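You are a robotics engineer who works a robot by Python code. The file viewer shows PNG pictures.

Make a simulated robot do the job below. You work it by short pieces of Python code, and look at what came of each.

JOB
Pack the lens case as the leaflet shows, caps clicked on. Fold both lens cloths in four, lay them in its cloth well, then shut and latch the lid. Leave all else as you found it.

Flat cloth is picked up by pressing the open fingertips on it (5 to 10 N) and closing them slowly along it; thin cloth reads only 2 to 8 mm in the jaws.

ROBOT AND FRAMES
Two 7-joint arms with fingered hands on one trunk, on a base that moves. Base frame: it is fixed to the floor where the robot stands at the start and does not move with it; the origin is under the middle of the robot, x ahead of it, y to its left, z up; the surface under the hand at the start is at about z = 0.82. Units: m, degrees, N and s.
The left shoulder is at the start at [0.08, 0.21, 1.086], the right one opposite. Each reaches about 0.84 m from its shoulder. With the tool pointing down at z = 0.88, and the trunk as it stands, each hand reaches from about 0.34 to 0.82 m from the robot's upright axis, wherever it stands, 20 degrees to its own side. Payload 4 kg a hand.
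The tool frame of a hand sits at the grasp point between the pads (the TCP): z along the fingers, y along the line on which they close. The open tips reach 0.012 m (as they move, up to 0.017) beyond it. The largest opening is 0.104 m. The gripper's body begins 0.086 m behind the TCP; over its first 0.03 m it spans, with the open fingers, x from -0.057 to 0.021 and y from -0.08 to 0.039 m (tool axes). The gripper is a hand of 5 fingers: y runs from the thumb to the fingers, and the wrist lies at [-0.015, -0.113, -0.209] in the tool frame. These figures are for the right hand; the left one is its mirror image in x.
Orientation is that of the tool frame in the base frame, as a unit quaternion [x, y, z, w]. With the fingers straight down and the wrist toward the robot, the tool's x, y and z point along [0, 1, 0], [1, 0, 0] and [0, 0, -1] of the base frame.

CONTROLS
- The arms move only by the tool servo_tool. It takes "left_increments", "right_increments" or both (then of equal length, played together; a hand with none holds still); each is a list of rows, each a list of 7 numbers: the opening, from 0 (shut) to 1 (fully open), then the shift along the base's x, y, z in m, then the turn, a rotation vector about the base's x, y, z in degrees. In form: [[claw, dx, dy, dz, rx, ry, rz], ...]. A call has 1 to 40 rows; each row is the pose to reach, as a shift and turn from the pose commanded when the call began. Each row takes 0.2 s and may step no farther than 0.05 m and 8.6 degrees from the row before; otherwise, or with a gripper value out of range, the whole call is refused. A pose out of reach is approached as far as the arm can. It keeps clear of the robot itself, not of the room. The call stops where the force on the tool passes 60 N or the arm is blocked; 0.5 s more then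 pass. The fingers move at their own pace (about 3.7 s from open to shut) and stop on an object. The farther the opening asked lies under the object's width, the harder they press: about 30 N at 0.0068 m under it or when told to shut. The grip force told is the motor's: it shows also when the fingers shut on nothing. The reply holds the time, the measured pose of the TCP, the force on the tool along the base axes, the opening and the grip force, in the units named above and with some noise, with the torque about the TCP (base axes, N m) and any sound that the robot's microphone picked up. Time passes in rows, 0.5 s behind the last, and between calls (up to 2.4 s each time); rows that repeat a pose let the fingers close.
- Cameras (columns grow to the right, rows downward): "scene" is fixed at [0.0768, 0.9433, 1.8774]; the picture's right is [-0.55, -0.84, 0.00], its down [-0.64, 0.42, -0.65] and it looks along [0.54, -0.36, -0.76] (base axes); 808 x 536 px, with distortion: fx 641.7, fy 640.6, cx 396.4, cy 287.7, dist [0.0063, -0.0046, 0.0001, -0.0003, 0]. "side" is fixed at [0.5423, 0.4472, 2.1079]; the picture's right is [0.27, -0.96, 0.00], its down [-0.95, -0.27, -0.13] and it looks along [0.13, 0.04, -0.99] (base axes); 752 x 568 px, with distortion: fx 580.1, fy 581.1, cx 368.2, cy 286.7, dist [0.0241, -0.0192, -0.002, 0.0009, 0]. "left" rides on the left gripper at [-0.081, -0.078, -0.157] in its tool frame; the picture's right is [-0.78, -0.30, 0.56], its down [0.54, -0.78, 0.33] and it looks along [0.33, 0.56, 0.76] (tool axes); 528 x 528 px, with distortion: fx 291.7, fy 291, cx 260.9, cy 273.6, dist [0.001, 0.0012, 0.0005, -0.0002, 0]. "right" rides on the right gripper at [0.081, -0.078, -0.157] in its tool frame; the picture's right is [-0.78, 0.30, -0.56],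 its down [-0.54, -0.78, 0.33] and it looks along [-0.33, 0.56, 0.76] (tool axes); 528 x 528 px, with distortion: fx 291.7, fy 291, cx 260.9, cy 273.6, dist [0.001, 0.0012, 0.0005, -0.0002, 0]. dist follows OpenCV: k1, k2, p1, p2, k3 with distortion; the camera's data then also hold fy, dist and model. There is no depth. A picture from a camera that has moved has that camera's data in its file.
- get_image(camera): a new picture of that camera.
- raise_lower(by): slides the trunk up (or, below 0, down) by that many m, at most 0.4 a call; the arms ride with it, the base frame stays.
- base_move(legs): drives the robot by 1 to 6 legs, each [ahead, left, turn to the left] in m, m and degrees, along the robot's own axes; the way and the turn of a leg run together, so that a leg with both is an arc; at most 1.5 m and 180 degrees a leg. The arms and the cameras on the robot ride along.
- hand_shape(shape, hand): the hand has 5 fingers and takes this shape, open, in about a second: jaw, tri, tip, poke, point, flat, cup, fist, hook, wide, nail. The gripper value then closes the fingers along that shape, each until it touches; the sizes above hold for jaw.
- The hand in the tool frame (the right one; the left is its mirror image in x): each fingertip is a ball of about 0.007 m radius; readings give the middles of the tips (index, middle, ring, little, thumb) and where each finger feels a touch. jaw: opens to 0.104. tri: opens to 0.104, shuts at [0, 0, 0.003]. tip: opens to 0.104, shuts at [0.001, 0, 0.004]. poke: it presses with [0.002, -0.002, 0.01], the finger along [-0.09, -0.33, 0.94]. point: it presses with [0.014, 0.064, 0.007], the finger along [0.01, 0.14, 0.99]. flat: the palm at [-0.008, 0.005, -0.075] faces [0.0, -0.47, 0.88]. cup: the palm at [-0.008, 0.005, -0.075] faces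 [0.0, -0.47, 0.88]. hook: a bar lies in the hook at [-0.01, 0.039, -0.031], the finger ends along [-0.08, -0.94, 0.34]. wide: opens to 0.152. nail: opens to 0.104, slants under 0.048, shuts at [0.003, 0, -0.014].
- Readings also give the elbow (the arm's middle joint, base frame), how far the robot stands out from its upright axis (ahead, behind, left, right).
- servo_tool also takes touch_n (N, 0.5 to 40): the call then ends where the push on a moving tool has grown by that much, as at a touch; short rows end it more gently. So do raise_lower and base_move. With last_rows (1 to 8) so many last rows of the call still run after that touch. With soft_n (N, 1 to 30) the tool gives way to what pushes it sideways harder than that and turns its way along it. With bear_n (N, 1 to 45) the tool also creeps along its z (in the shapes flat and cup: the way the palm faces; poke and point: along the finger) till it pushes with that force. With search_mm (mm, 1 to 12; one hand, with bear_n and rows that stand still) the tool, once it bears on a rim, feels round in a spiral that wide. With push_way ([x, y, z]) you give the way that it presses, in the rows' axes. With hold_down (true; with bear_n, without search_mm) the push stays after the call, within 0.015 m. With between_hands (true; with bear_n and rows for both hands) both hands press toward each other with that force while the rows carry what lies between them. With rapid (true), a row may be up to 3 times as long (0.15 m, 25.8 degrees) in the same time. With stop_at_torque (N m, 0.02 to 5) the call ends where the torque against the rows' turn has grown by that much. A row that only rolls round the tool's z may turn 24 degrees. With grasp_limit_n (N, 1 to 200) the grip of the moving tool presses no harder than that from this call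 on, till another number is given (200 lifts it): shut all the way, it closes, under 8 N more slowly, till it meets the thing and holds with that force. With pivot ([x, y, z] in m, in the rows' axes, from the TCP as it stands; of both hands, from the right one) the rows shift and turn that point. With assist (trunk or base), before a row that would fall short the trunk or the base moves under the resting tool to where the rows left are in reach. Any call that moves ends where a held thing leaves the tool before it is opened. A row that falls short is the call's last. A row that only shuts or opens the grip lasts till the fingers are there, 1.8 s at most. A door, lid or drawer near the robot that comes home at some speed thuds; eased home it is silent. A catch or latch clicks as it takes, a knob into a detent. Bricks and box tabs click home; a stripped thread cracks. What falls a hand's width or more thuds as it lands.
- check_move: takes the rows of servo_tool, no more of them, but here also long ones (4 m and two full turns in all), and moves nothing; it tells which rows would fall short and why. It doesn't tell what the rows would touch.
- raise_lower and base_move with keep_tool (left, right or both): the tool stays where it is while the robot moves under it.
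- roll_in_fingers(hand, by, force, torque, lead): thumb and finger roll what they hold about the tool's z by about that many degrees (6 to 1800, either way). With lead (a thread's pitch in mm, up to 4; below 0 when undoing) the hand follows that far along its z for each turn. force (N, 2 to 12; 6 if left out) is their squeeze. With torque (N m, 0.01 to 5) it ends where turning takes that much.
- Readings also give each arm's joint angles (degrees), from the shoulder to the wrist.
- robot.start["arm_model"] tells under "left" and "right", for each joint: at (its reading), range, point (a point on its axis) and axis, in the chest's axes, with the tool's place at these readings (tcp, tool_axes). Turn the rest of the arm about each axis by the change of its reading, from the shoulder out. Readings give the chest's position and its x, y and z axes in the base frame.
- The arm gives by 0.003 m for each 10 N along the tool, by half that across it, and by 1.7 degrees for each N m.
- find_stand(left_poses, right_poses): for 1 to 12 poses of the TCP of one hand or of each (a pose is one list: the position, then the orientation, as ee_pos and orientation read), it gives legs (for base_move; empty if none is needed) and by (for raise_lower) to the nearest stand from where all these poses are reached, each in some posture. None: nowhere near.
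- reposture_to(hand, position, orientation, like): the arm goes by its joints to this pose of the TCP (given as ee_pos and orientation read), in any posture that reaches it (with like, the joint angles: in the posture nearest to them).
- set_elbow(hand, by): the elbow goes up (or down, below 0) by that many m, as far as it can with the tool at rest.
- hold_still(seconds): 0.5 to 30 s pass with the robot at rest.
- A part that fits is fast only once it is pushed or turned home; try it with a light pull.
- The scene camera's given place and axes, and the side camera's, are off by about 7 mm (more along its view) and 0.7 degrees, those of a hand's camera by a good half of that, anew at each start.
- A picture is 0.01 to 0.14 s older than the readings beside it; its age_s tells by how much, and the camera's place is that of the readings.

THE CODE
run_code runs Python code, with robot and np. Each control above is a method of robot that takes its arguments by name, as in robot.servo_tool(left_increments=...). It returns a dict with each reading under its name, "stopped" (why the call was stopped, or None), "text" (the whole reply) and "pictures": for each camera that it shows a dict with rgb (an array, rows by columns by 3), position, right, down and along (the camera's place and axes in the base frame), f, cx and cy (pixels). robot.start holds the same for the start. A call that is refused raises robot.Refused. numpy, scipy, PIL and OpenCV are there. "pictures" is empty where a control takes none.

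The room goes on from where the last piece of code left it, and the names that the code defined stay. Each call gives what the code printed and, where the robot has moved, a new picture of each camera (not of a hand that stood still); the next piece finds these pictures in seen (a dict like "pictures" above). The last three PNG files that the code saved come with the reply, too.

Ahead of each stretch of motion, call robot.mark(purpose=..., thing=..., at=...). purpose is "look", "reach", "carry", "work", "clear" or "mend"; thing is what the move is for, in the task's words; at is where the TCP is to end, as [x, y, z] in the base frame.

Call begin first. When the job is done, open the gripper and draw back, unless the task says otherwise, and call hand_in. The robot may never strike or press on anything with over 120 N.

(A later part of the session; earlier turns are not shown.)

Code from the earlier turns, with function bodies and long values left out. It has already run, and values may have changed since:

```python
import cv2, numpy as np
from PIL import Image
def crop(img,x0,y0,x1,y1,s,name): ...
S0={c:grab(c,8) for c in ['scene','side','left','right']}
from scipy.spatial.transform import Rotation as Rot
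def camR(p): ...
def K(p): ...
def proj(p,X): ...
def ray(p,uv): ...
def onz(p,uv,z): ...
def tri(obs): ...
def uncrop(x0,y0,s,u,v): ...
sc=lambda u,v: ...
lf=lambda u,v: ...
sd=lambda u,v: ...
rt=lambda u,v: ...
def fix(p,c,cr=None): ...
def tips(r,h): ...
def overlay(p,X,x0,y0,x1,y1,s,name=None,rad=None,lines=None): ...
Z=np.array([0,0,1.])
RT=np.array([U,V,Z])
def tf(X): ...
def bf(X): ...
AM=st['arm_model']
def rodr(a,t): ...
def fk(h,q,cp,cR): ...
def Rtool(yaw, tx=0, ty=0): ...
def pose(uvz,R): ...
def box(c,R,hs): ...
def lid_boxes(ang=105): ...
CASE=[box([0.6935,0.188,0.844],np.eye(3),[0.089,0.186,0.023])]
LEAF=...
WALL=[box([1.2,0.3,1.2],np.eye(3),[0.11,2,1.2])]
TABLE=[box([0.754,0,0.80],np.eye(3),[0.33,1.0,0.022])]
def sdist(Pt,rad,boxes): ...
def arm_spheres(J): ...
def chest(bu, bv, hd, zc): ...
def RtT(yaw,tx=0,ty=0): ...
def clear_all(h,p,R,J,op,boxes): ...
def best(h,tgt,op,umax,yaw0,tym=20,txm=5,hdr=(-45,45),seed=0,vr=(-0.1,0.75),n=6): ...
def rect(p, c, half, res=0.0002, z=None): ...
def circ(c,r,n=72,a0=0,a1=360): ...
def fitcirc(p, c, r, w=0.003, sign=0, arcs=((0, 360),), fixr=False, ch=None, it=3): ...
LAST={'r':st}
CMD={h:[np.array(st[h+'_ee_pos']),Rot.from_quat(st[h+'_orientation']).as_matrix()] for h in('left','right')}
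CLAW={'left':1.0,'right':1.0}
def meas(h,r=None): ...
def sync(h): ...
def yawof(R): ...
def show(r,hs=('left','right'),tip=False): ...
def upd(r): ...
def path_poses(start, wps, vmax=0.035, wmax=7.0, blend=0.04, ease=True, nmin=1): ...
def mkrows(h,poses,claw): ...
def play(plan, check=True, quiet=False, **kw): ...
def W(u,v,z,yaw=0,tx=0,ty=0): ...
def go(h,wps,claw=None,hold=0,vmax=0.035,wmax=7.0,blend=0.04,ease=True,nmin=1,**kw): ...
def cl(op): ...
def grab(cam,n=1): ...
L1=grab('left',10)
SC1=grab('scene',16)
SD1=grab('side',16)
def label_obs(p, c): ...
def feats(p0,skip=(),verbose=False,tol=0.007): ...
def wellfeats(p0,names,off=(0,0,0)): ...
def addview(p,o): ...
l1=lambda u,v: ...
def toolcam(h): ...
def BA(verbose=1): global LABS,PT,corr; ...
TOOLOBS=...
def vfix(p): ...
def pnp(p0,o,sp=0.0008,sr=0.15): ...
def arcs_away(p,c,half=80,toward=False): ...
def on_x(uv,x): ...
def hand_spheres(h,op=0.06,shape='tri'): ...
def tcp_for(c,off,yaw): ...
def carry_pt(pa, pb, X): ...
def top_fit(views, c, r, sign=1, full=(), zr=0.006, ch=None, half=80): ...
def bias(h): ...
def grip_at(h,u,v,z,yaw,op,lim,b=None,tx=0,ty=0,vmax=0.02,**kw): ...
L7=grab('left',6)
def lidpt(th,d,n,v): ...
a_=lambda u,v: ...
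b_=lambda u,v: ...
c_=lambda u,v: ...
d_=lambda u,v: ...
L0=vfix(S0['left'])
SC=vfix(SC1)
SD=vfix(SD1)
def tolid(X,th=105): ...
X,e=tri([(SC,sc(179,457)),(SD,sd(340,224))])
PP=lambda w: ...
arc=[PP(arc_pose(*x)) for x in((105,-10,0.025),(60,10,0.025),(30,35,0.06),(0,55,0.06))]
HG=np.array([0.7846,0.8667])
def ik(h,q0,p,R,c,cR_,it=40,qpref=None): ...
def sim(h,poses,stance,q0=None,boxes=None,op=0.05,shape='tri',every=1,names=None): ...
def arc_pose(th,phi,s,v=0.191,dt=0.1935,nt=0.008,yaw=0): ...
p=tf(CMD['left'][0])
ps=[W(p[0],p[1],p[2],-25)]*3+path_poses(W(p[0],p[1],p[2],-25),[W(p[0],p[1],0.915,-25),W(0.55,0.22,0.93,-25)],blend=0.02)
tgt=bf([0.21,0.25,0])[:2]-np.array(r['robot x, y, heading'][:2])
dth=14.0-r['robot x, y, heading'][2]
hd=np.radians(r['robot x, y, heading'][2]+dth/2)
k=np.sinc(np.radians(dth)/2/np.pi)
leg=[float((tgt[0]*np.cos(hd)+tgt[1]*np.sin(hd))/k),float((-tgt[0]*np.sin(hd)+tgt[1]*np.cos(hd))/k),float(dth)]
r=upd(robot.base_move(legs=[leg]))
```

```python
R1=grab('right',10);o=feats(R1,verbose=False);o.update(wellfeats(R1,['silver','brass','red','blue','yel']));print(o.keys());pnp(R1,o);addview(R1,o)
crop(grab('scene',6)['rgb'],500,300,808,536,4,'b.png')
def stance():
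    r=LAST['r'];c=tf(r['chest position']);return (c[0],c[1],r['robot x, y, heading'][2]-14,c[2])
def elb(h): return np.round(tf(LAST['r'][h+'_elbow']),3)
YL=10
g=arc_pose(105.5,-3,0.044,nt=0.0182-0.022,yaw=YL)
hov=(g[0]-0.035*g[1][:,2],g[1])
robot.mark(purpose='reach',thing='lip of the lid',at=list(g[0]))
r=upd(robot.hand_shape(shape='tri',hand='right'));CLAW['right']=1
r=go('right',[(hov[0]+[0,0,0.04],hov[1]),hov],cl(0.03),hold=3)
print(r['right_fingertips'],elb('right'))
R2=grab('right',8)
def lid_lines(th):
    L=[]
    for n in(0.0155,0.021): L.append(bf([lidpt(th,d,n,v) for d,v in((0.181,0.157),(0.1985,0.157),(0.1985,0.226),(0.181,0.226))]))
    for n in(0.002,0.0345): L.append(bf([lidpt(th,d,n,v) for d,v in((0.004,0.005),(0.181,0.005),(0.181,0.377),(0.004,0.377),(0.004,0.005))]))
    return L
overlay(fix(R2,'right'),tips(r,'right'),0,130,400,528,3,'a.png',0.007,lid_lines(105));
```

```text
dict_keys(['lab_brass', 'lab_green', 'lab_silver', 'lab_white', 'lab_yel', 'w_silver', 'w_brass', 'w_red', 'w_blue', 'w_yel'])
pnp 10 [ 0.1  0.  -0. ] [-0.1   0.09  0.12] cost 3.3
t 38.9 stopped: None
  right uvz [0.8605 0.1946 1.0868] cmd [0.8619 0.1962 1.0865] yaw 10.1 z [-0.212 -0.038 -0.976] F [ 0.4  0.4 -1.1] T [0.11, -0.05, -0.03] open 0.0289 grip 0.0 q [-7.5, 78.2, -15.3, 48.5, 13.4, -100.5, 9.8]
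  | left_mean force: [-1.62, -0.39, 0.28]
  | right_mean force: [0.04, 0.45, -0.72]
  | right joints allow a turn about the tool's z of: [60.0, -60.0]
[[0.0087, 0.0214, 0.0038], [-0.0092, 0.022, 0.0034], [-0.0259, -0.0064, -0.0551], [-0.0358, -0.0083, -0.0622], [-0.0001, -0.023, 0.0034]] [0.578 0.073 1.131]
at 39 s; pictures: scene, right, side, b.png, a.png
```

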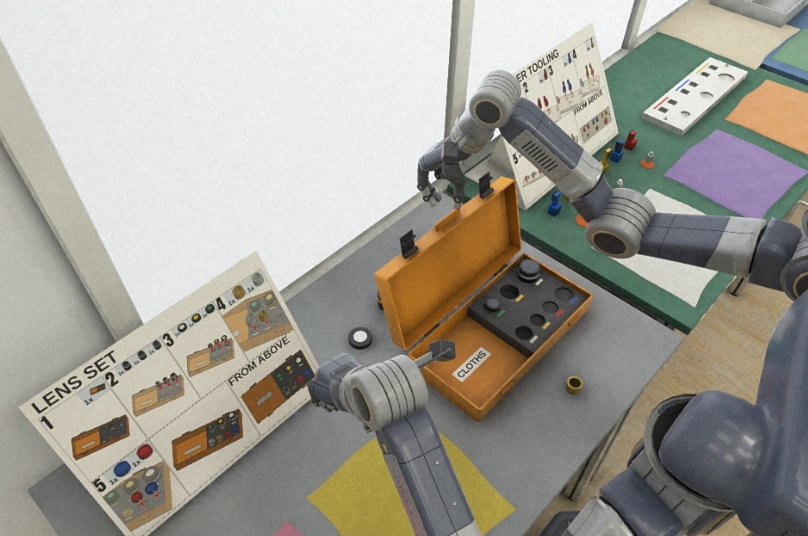

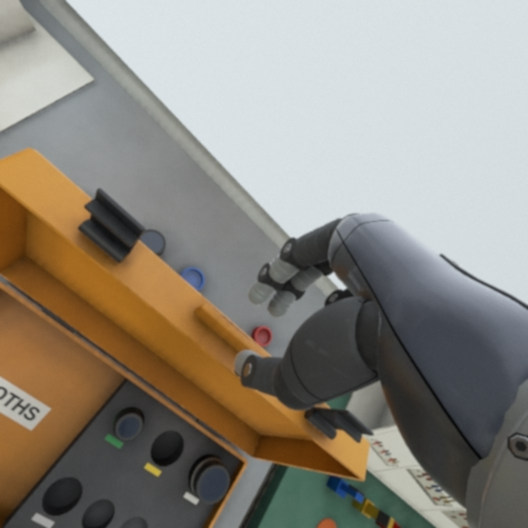

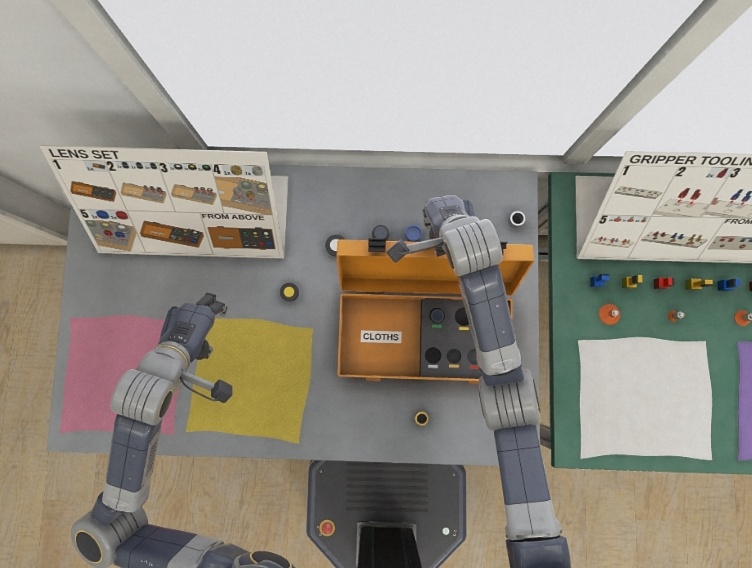

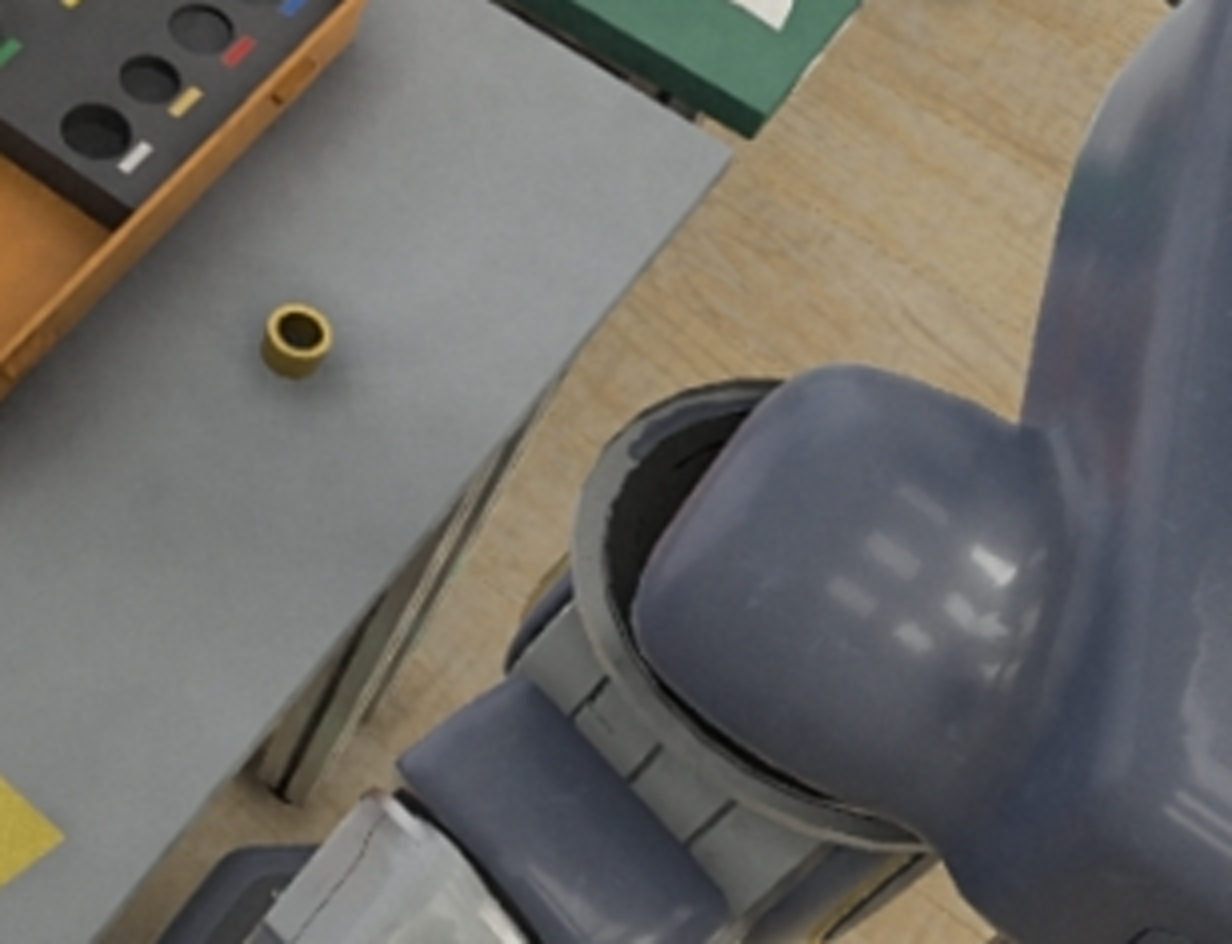

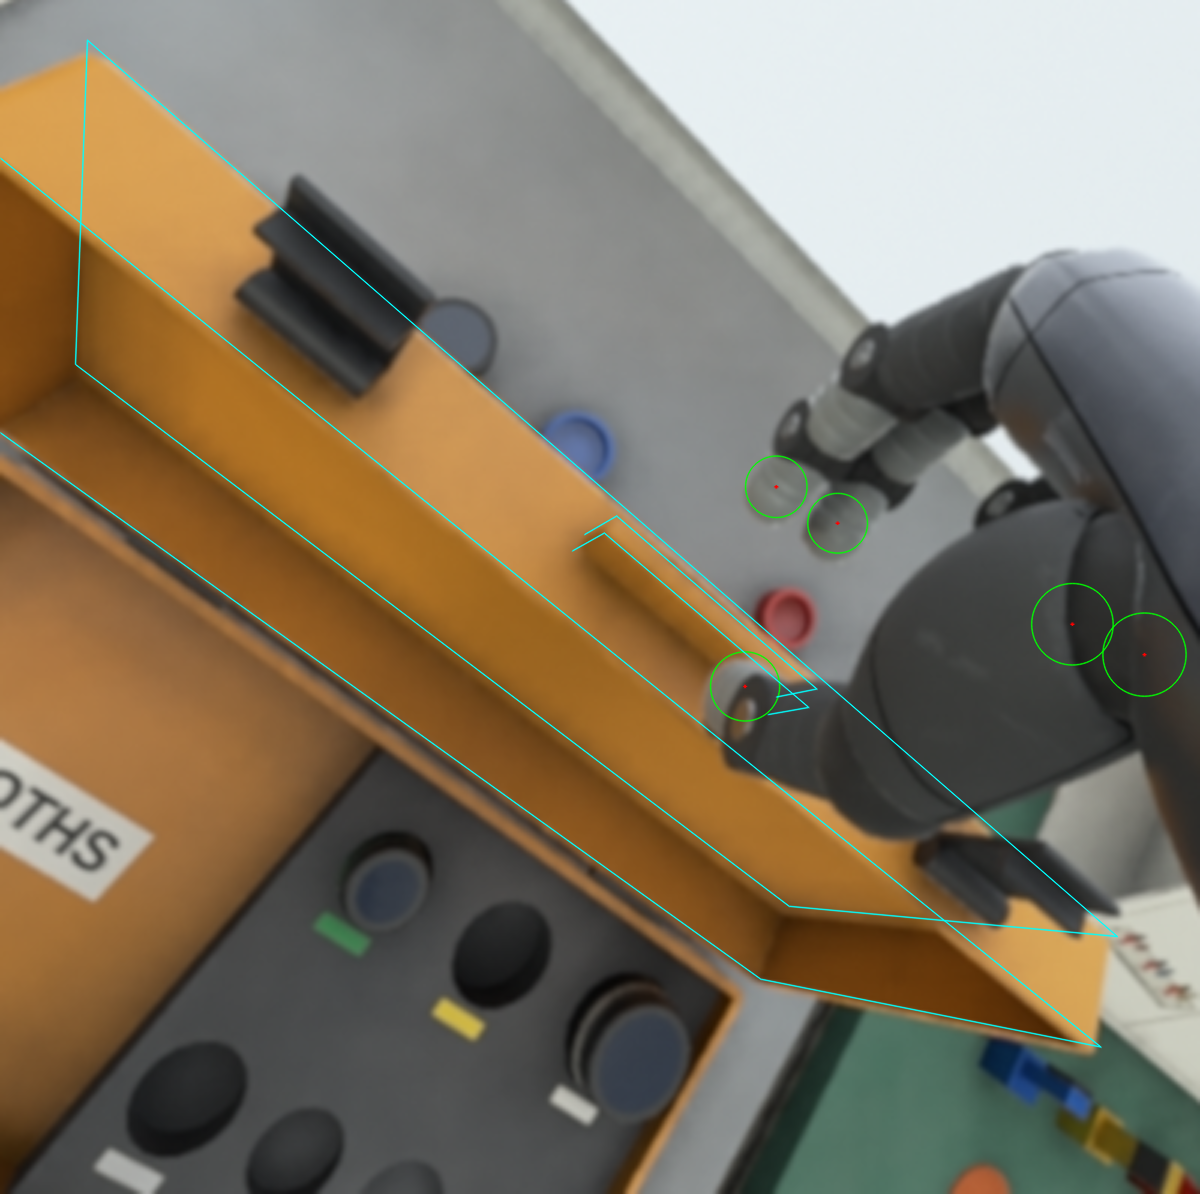

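```python
o=feats(R2);o.update(wellfeats(R2,['silver','yel']));print(o.keys());pnp(R2,o);addview(R2,o)
rr=LAST['r']['right_fingertips']
TOOLOBS+=[('right',np.array(rr[0]),np.array(uncrop(0,130,3,776,489)),1.5),('right',np.array(rr[1]),np.array(uncrop(0,130,3,835,526)),1.5)]
BA(1)
g=arc_pose(105.5,-3,0.026,nt=0.0052,yaw=YL)
ps=path_poses(CMD['right'],[g],vmax=0.015)
r=play({'right':(ps+[g]*2,[cl(0.024)]*len(ps)+[cl(0.0125)]*2)});print(r['right_fingertips'])
robot.mark(purpose='work',thing='lid: shut it to reach the parts behind it',at=list(arc_pose(0,55,0.06,yaw=YL)[0]))
ths=[104,101.5,98,93.5,88.5,83.5,78.5,73.5,69.5,66.5,65]
ps=[arc_pose(t,np.interp(t,[65,105],[6,-3]),0.026,nt=0.0052,yaw=YL) for t in ths]
r=play({'right':(ps,cl(0.0125))});print(r['right_fingertips'],elb('right'))
R3=grab('right',6)
overlay(fix(R3,'right'),tips(r,'right'),100,200,400,450,4,'a.png',0.007,lid_lines(65));
overlay(fix(grab('scene',4),'scene'),tips(r,'right'),360,150,620,420,4,'b.png',0.007,lid_lines(65));
```

```text
dict_keys(['lab_green', 'lab_white', 'lab_yel', 'w_silver', 'w_yel'])
pnp 5 [ 0.3 -0.1 -0.2] [-0.08  0.1   0.13] cost 3.2
cost 39.9 n 443
scene [-3.7 -3.4  3.9] [-0.07  0.7   0.4 ] sd [3.  3.  2.7]
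side [-0.5  0.5 -6.3] [ 0.27  0.38 -0.24] sd [3.4 3.5 2.3]
left [-2.3 -0.5 -1.8] [ 0.23 -0.38  0.54] sd [0.7 0.6 1.7]
right [-1.3  1.1  2.9] [0.07 0.32 0.04] sd [0.8 0.8 1.8]
green [0.7396 0.1666 0.8534]; yel [0.7396 0.1077 0.8534]; white [0.7392 0.0438 0.8535]; silver [0.6538 0.1739 0.8534]; brass [0.6536 0.1289 0.8534]; red [0.6534 0.084  0.8534]; blue [0.6533 0.0361 0.8535]; 
t 41.2 stopped: None
  right uvz [0.853  0.1918 1.0526] cmd [0.8545 0.1933 1.0519] yaw 10.1 z [-0.212 -0.038 -0.976] F [ 1.9  0.5 -1. ] T [0.07, 0.13, 0.04] open 0.0129 grip 0.2 q [-6.7, 72.1, -15.6, 53.8, 12.9, -99.6, 10.3]
  | left_mean force: [-1.64, -0.41, 0.29]
  | right_mean force: [1.76, 0.89, -1.0]
  | right joints allow a turn about the tool's z of: [70.0, -60.0]
[[0.0089, 0.0143, 0.0041], [-0.0091, 0.0133, 0.0035], [-0.0249, -0.007, -0.0561], [-0.0358, -0.0083, -0.0622], [0.0, -0.0134, 0.0028]]
t 43.9 stopped: None
  right uvz [0.7165 0.1911 1.0523] cmd [0.7187 0.193  1.0513] yaw 10.1 z [ 0.319  0.057 -0.946] F [-0.3  0.5 -2.5] T [0.25, -0.04, -0.01] open 0.0137 grip 0.0 q [-0.5, 34.4, -25.4, 118.1, -1.9, -95.6, 18.3]
  | right joints allow a turn about the tool's z of: [190.0, -230.0]
[[0.0092, 0.0126, 0.0036], [-0.0091, 0.0133, 0.0035], [-0.0249, -0.007, -0.0561], [-0.0358, -0.0083, -0.0622], [0.0001, -0.0156, 0.0026]] [0.445 0.033 0.953]
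at 44 s; pictures: scene, right, side, a.png, b.png
```

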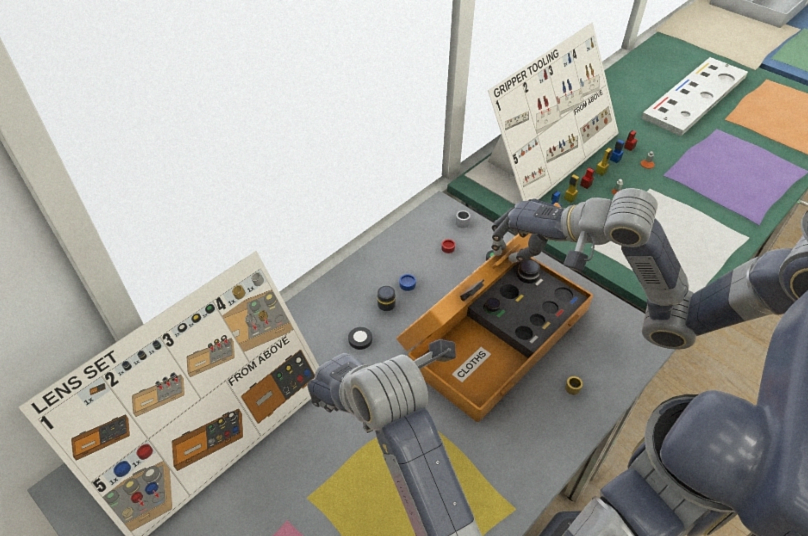

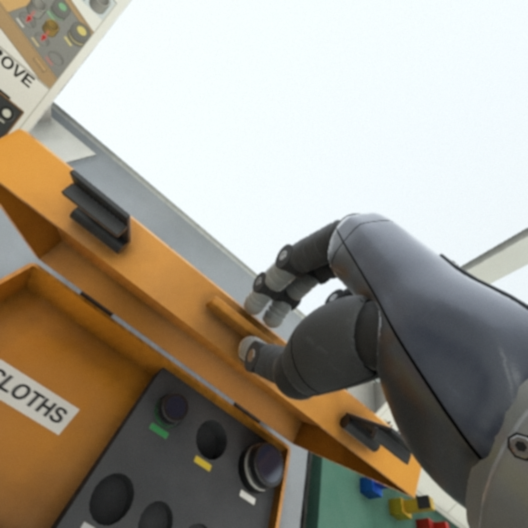

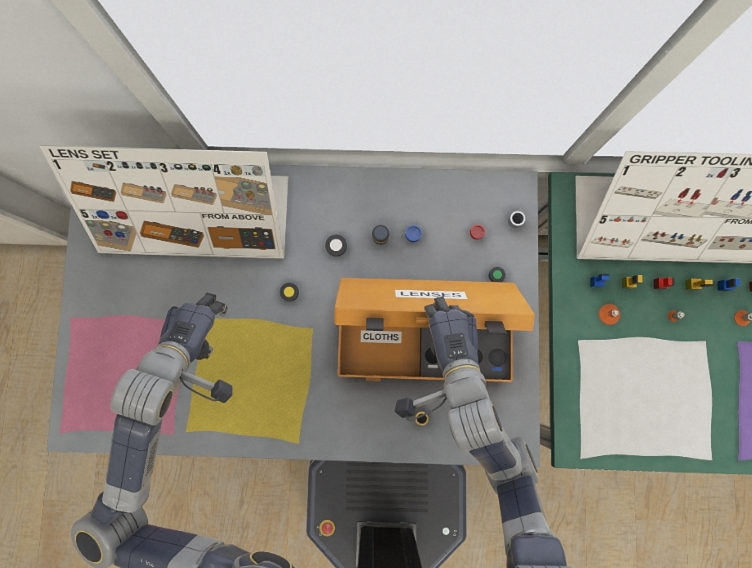

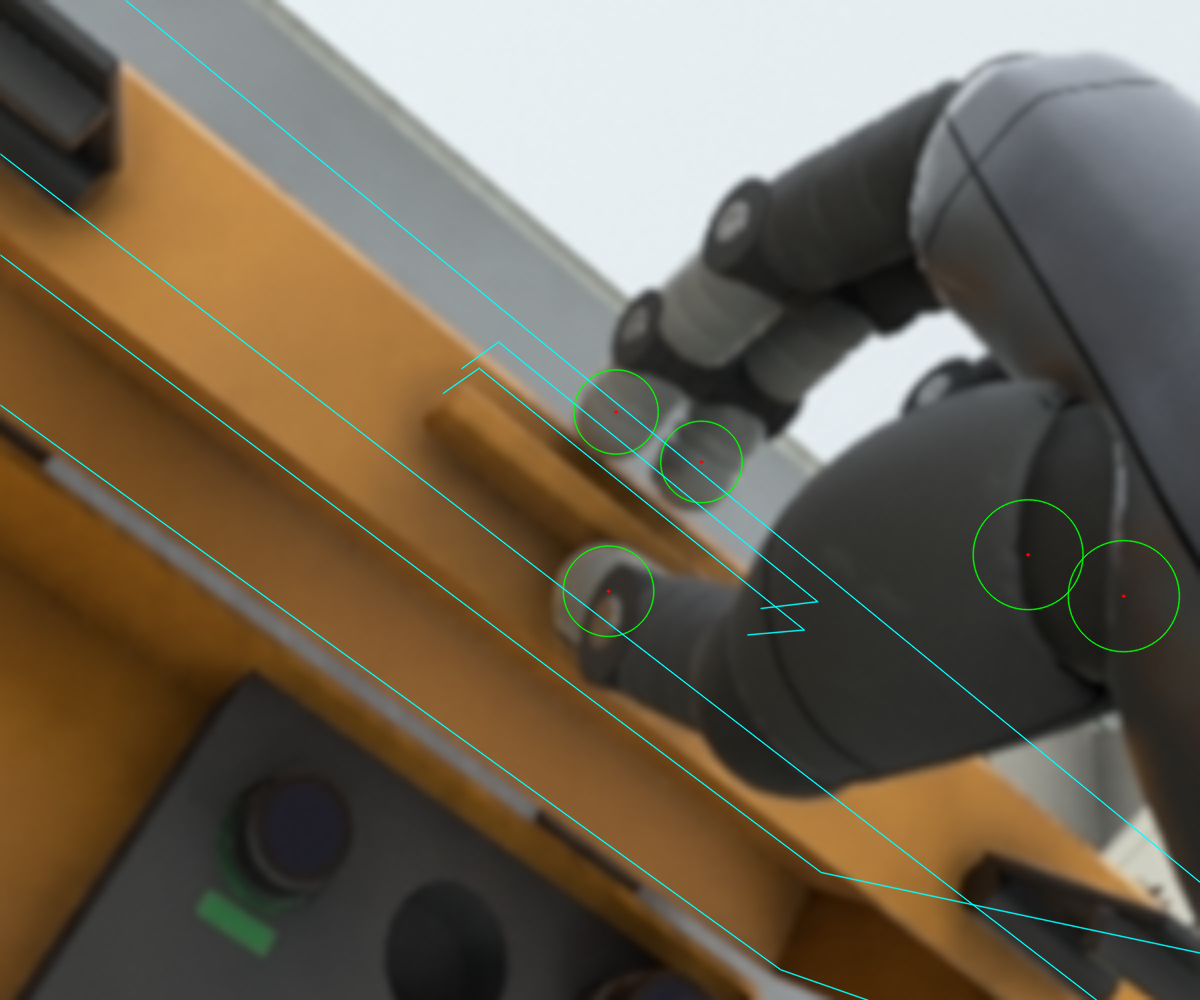

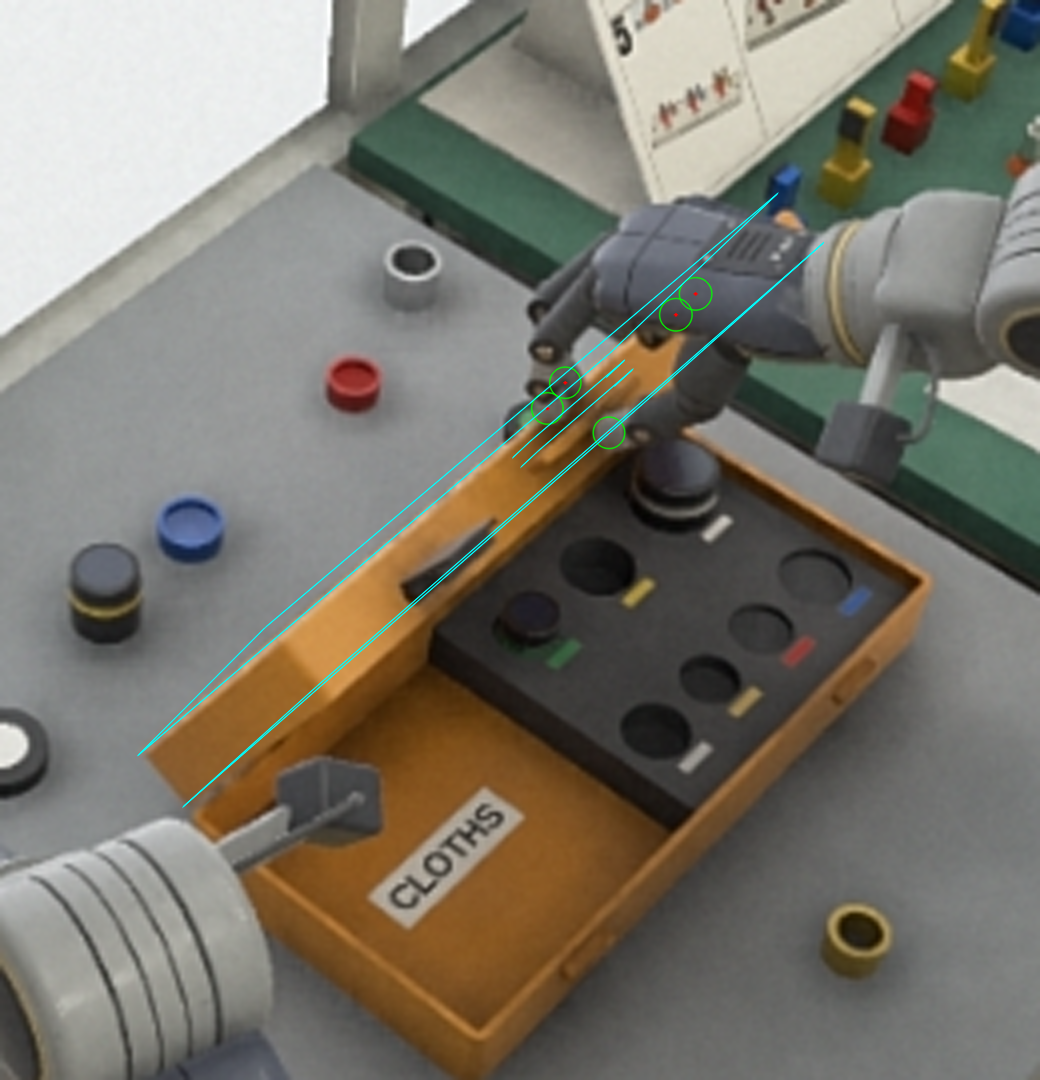

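```python
ths=np.array([64,62,59,55.5,51.5,47,42,37,32,27,22,17.5,13.5,10,7,4.5,2.5,1,0,-0.8,-1.4])
ss=np.minimum(0.026+0.005*np.arange(1,len(ths)+1),0.08)
phi=np.interp(ths,[0,10,27,42,55,65],[50,44,32,19,10,6])
ps=[arc_pose(t,f,s,nt=np.interp(t,[0,65],[0.003,0.0052]),yaw=YL) for t,f,s in zip(ths,phi,ss)]
sim('right',ps,stance(),boxes=TABLE,every=4)
r=play({'right':(ps,[cl(s-0.0135) for s in ss])});print(r['right_fingertips'],elb('right'))
R4=grab('right',6)
overlay(fix(R4,'right'),tips(r,'right'),100,200,400,480,4,'a.png',0.007,lid_lines(0));
overlay(fix(grab('scene',4),'scene'),tips(r,'right'),400,220,660,450,5,'b.png',0.007,lid_lines(0));
```

```text
0 [0.718 0.193 1.051] q [ -1.  34. -26. 117.  -3. -94.  19.] err 0.000 elbow [0.44 0.03 0.95] wrist [0.55 0.15 1.21] clr 0.070 at arm4
4 [0.689 0.195 1.035] q [ -2.  20. -27. 125. -12. -84.  18.] err 0.000 elbow [0.38 0.03 0.92] wrist [0.5  0.15 1.17] clr 0.051 at arm4
8 [0.651 0.196 0.993] q [ -3.  -1. -30. 130. -24. -65.  19.] err 0.000 elbow [0.27 0.03 0.91] wrist [0.45 0.15 1.12] clr 0.119 at arm4
12 [0.628 0.196 0.941] q [ -3. -21. -28. 126. -35. -40.  25.] err 0.000 elbow [0.17 0.02 0.94] wrist [0.42 0.14 1.05] clr 0.089 at [ 0.    -0.033  0.003]
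16 [0.62  0.196 0.906] q [ -1. -29. -26. 120. -49. -23.  37.] err 0.000 elbow [0.13 0.03 0.96] wrist [0.41 0.14 1.  ] clr 0.053 at [ 0.    -0.033  0.003]
20 [0.619 0.196 0.894] q [  4. -32. -27. 117. -60. -15.  47.] err 0.000 elbow [0.12 0.04 0.96] wrist [0.4  0.14 0.98] clr 0.040 at [ 0.    -0.033  0.003]
t 48.5 stopped: None
  right uvz [0.6166 0.1943 0.8943] cmd [0.6187 0.1959 0.8937] yaw 10.1 z [ 0.65   0.115 -0.751] F [-0.2 -0.4  0.6] T [0.06, 0.15, 0.24] open 0.065 grip 0.1 q [10.7, -34.6, -29.8, 117.7, -49.4, -10.1, 33.7]
  | right joints allow a turn about the tool's z of: [0.0, -70.0]
  | heard: thud
[[0.0096, 0.0398, 0.0035], [-0.0078, 0.0408, 0.0035], [-0.0249, -0.007, -0.0561], [-0.0358, -0.0083, -0.0622], [0.0, -0.0405, 0.0033]] [0.107 0.063 0.974]
at 49 s; pictures: scene, right, side, a.png, b.png
```

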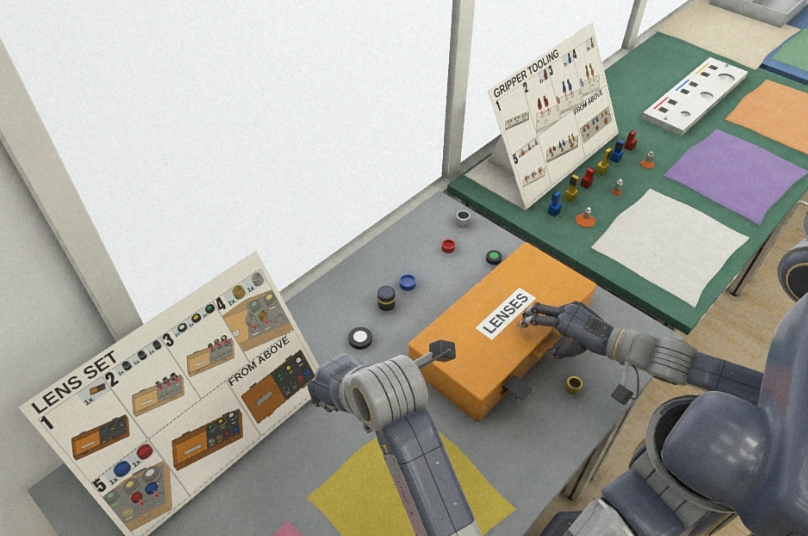

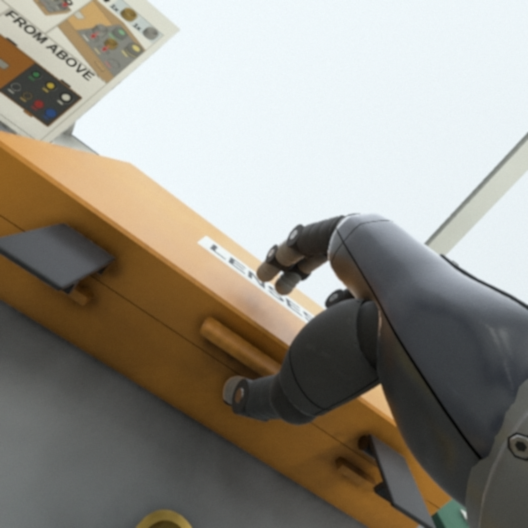

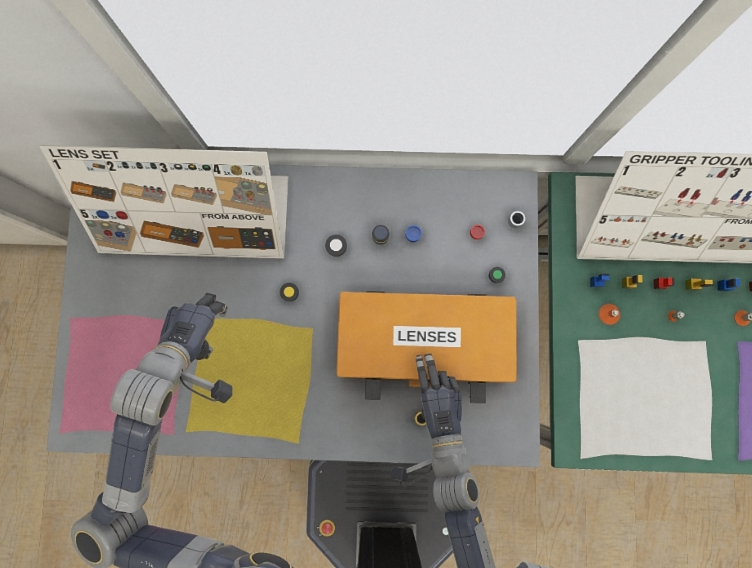

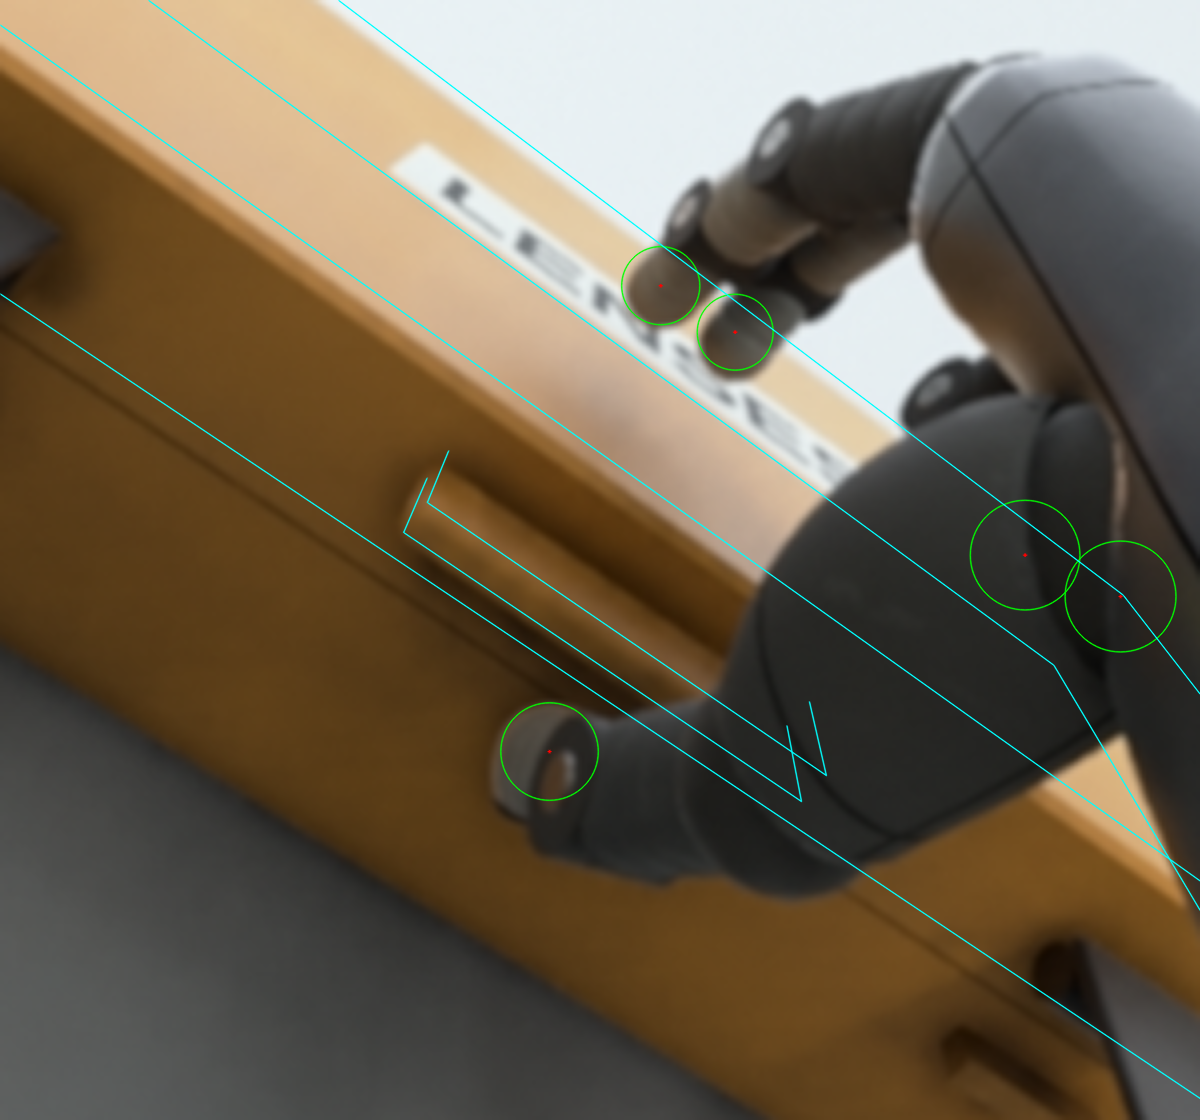

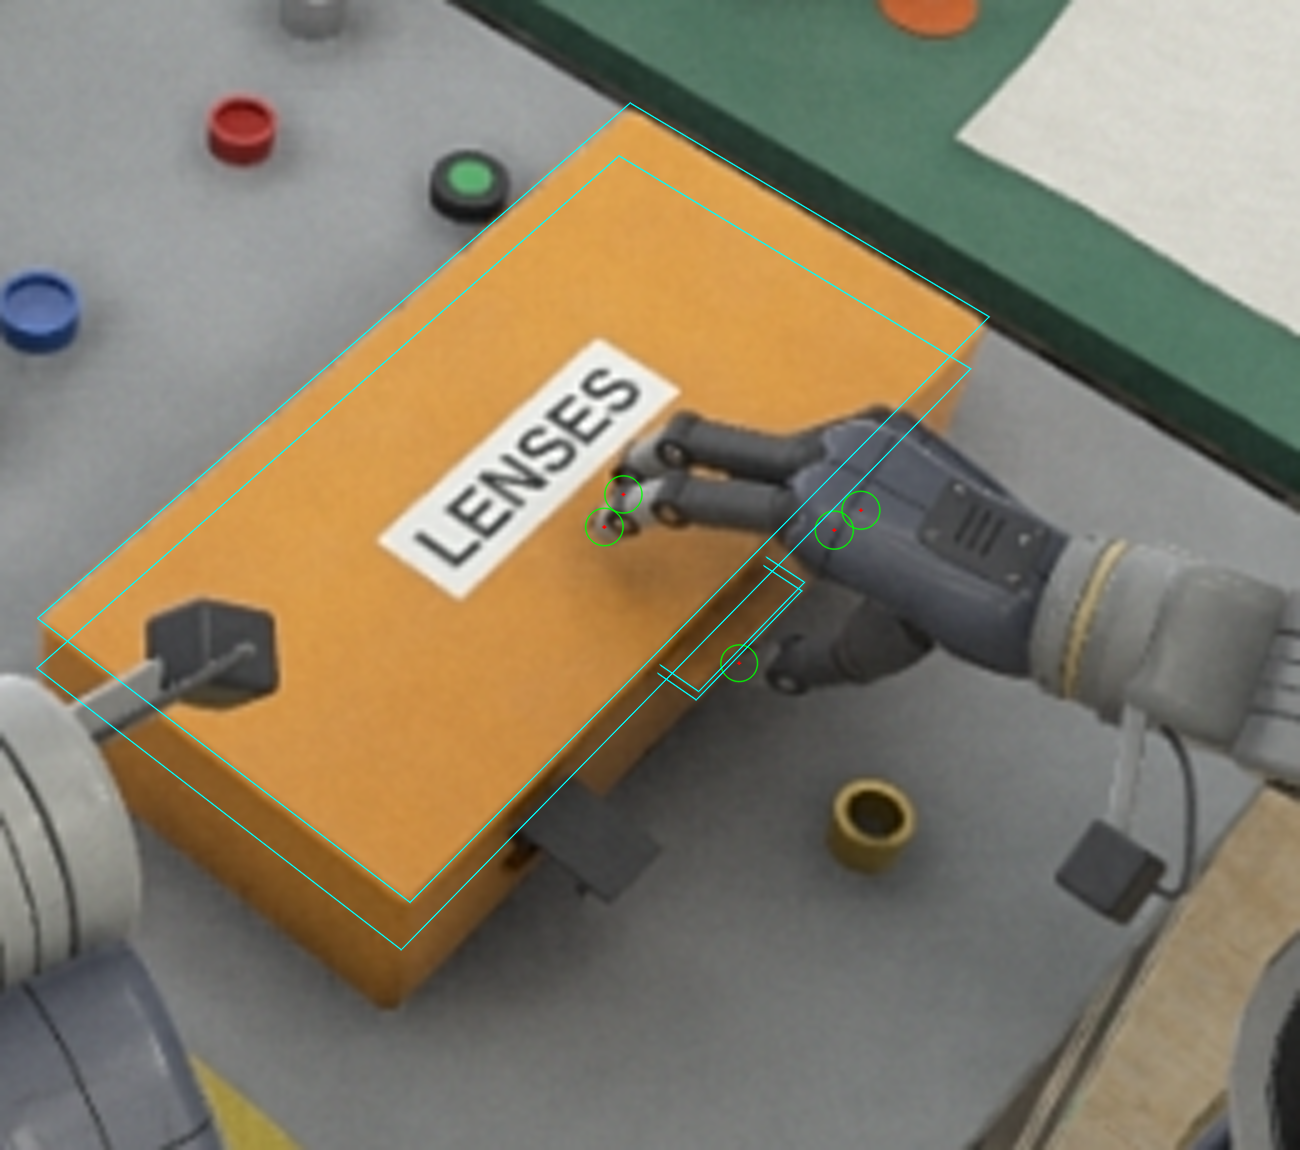

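```python
SC3=grab('scene',16);SD3=grab('side',16);SC=fix(SC3,'scene');SD=fix(SD3,'side');RR=fix(R4,'right')
OBJ={}
for k,c,r_,ch,sg in(('gcap',tf(onz(SD,(497.5,274.5),0.834)),0.0095,(-1,2,-1),-1),('wcap',[0.896,0.394,0.834],0.013,None,-1),('ycap',[0.7864,0.494,0.834],0.0115,(1,1,-2),-1)):
    c=np.array(c,float)
    for it in range(3):
        ob=[];rs=[]
        for p in(SD,SC):
            cc,rr,e=fitcirc(p,c,r_,sign=sg,ch=ch);ob.append((p,proj(p,bf(cc))[0]));rs.append(rr)
        X,e=tri(ob);c=tf(X)
    OBJ[k]=c;print(k,c,rs,e,'outer',fitcirc(SD,c,r_*1.85,sign=1)[1])
for k,c,r_,ch,sg in(('blue',[0.926,0.219,0.836],0.017,(-1,-1,2),-1),('red',[0.933,0.075,0.836],0.0145,(2,-1,-1),-1),('silver',[0.9635,-0.012,0.846],0.0165,None,-1),('ylens',[0.917,0.294,0.866],0.018,None,1)):
    OBJ[k],rr=top_fit([SD,SC],c,r_,sign=sg,ch=ch,half=90)
a=overlay(SC,None,345,200,515,360,7,None,None,[circ(OBJ[k],r_) for k,r_ in(('blue',0.017),('red',0.0145),('silver',0.0165),('ylens',0.018),('gcap',0.0175),('wcap',0.024))]);Image.fromarray(a).save('a.png')
a=cv2.resize(SC3['rgb'][320:410,490:580],None,fx=9,fy=9,interpolation=cv2.INTER_CUBIC)
b=cv2.resize(SD3['rgb'][340:430,355:445],None,fx=9,fy=9,interpolation=cv2.INTER_CUBIC)
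Image.fromarray(np.hstack([a,b])).save('b.png')
crop(R4['rgb'],0,200,290,440,5,'c.png')
```

```text
gcap [0.8367 0.0313 0.8344] [np.float64(0.009452754165435789), np.float64(0.009432723075086443)] [array([-0. , -0.1]), array([0.1, 0. ])] outer 0.018403097309281066
wcap [0.8946 0.393  0.8337] [np.float64(0.013781028202123964), np.float64(0.013849658846516897)] [array([-0.1, -0.1]), array([0.1, 0. ])] outer 0.02485075507538849
ycap [0.8187 0.5215 0.7699] [np.float64(0.01351774890303277), np.float64(0.013898440055774945)] [array([0.2, 0.3]), array([-0.4, -0.1])] outer 0.019897191932621044
top [0.9253 0.2194 0.838 ] r [18.24 18.03] [[-0.0, -0.1], [0.1, 0.0]]
top [0.9322 0.076  0.8389] r [15.8  15.05] [[-0.1, -0.1], [0.1, 0.0]]
top [ 0.9611 -0.0097  0.8516] r [16.46 15.97] [[-0.1, -0.1], [0.2, 0.0]]
top [0.9169 0.2936 0.8674] r [18.31 17.9 ] [[-0.1, -0.2], [0.2, 0.1]]
at 49 s; pictures: a.png, b.png, c.png
```

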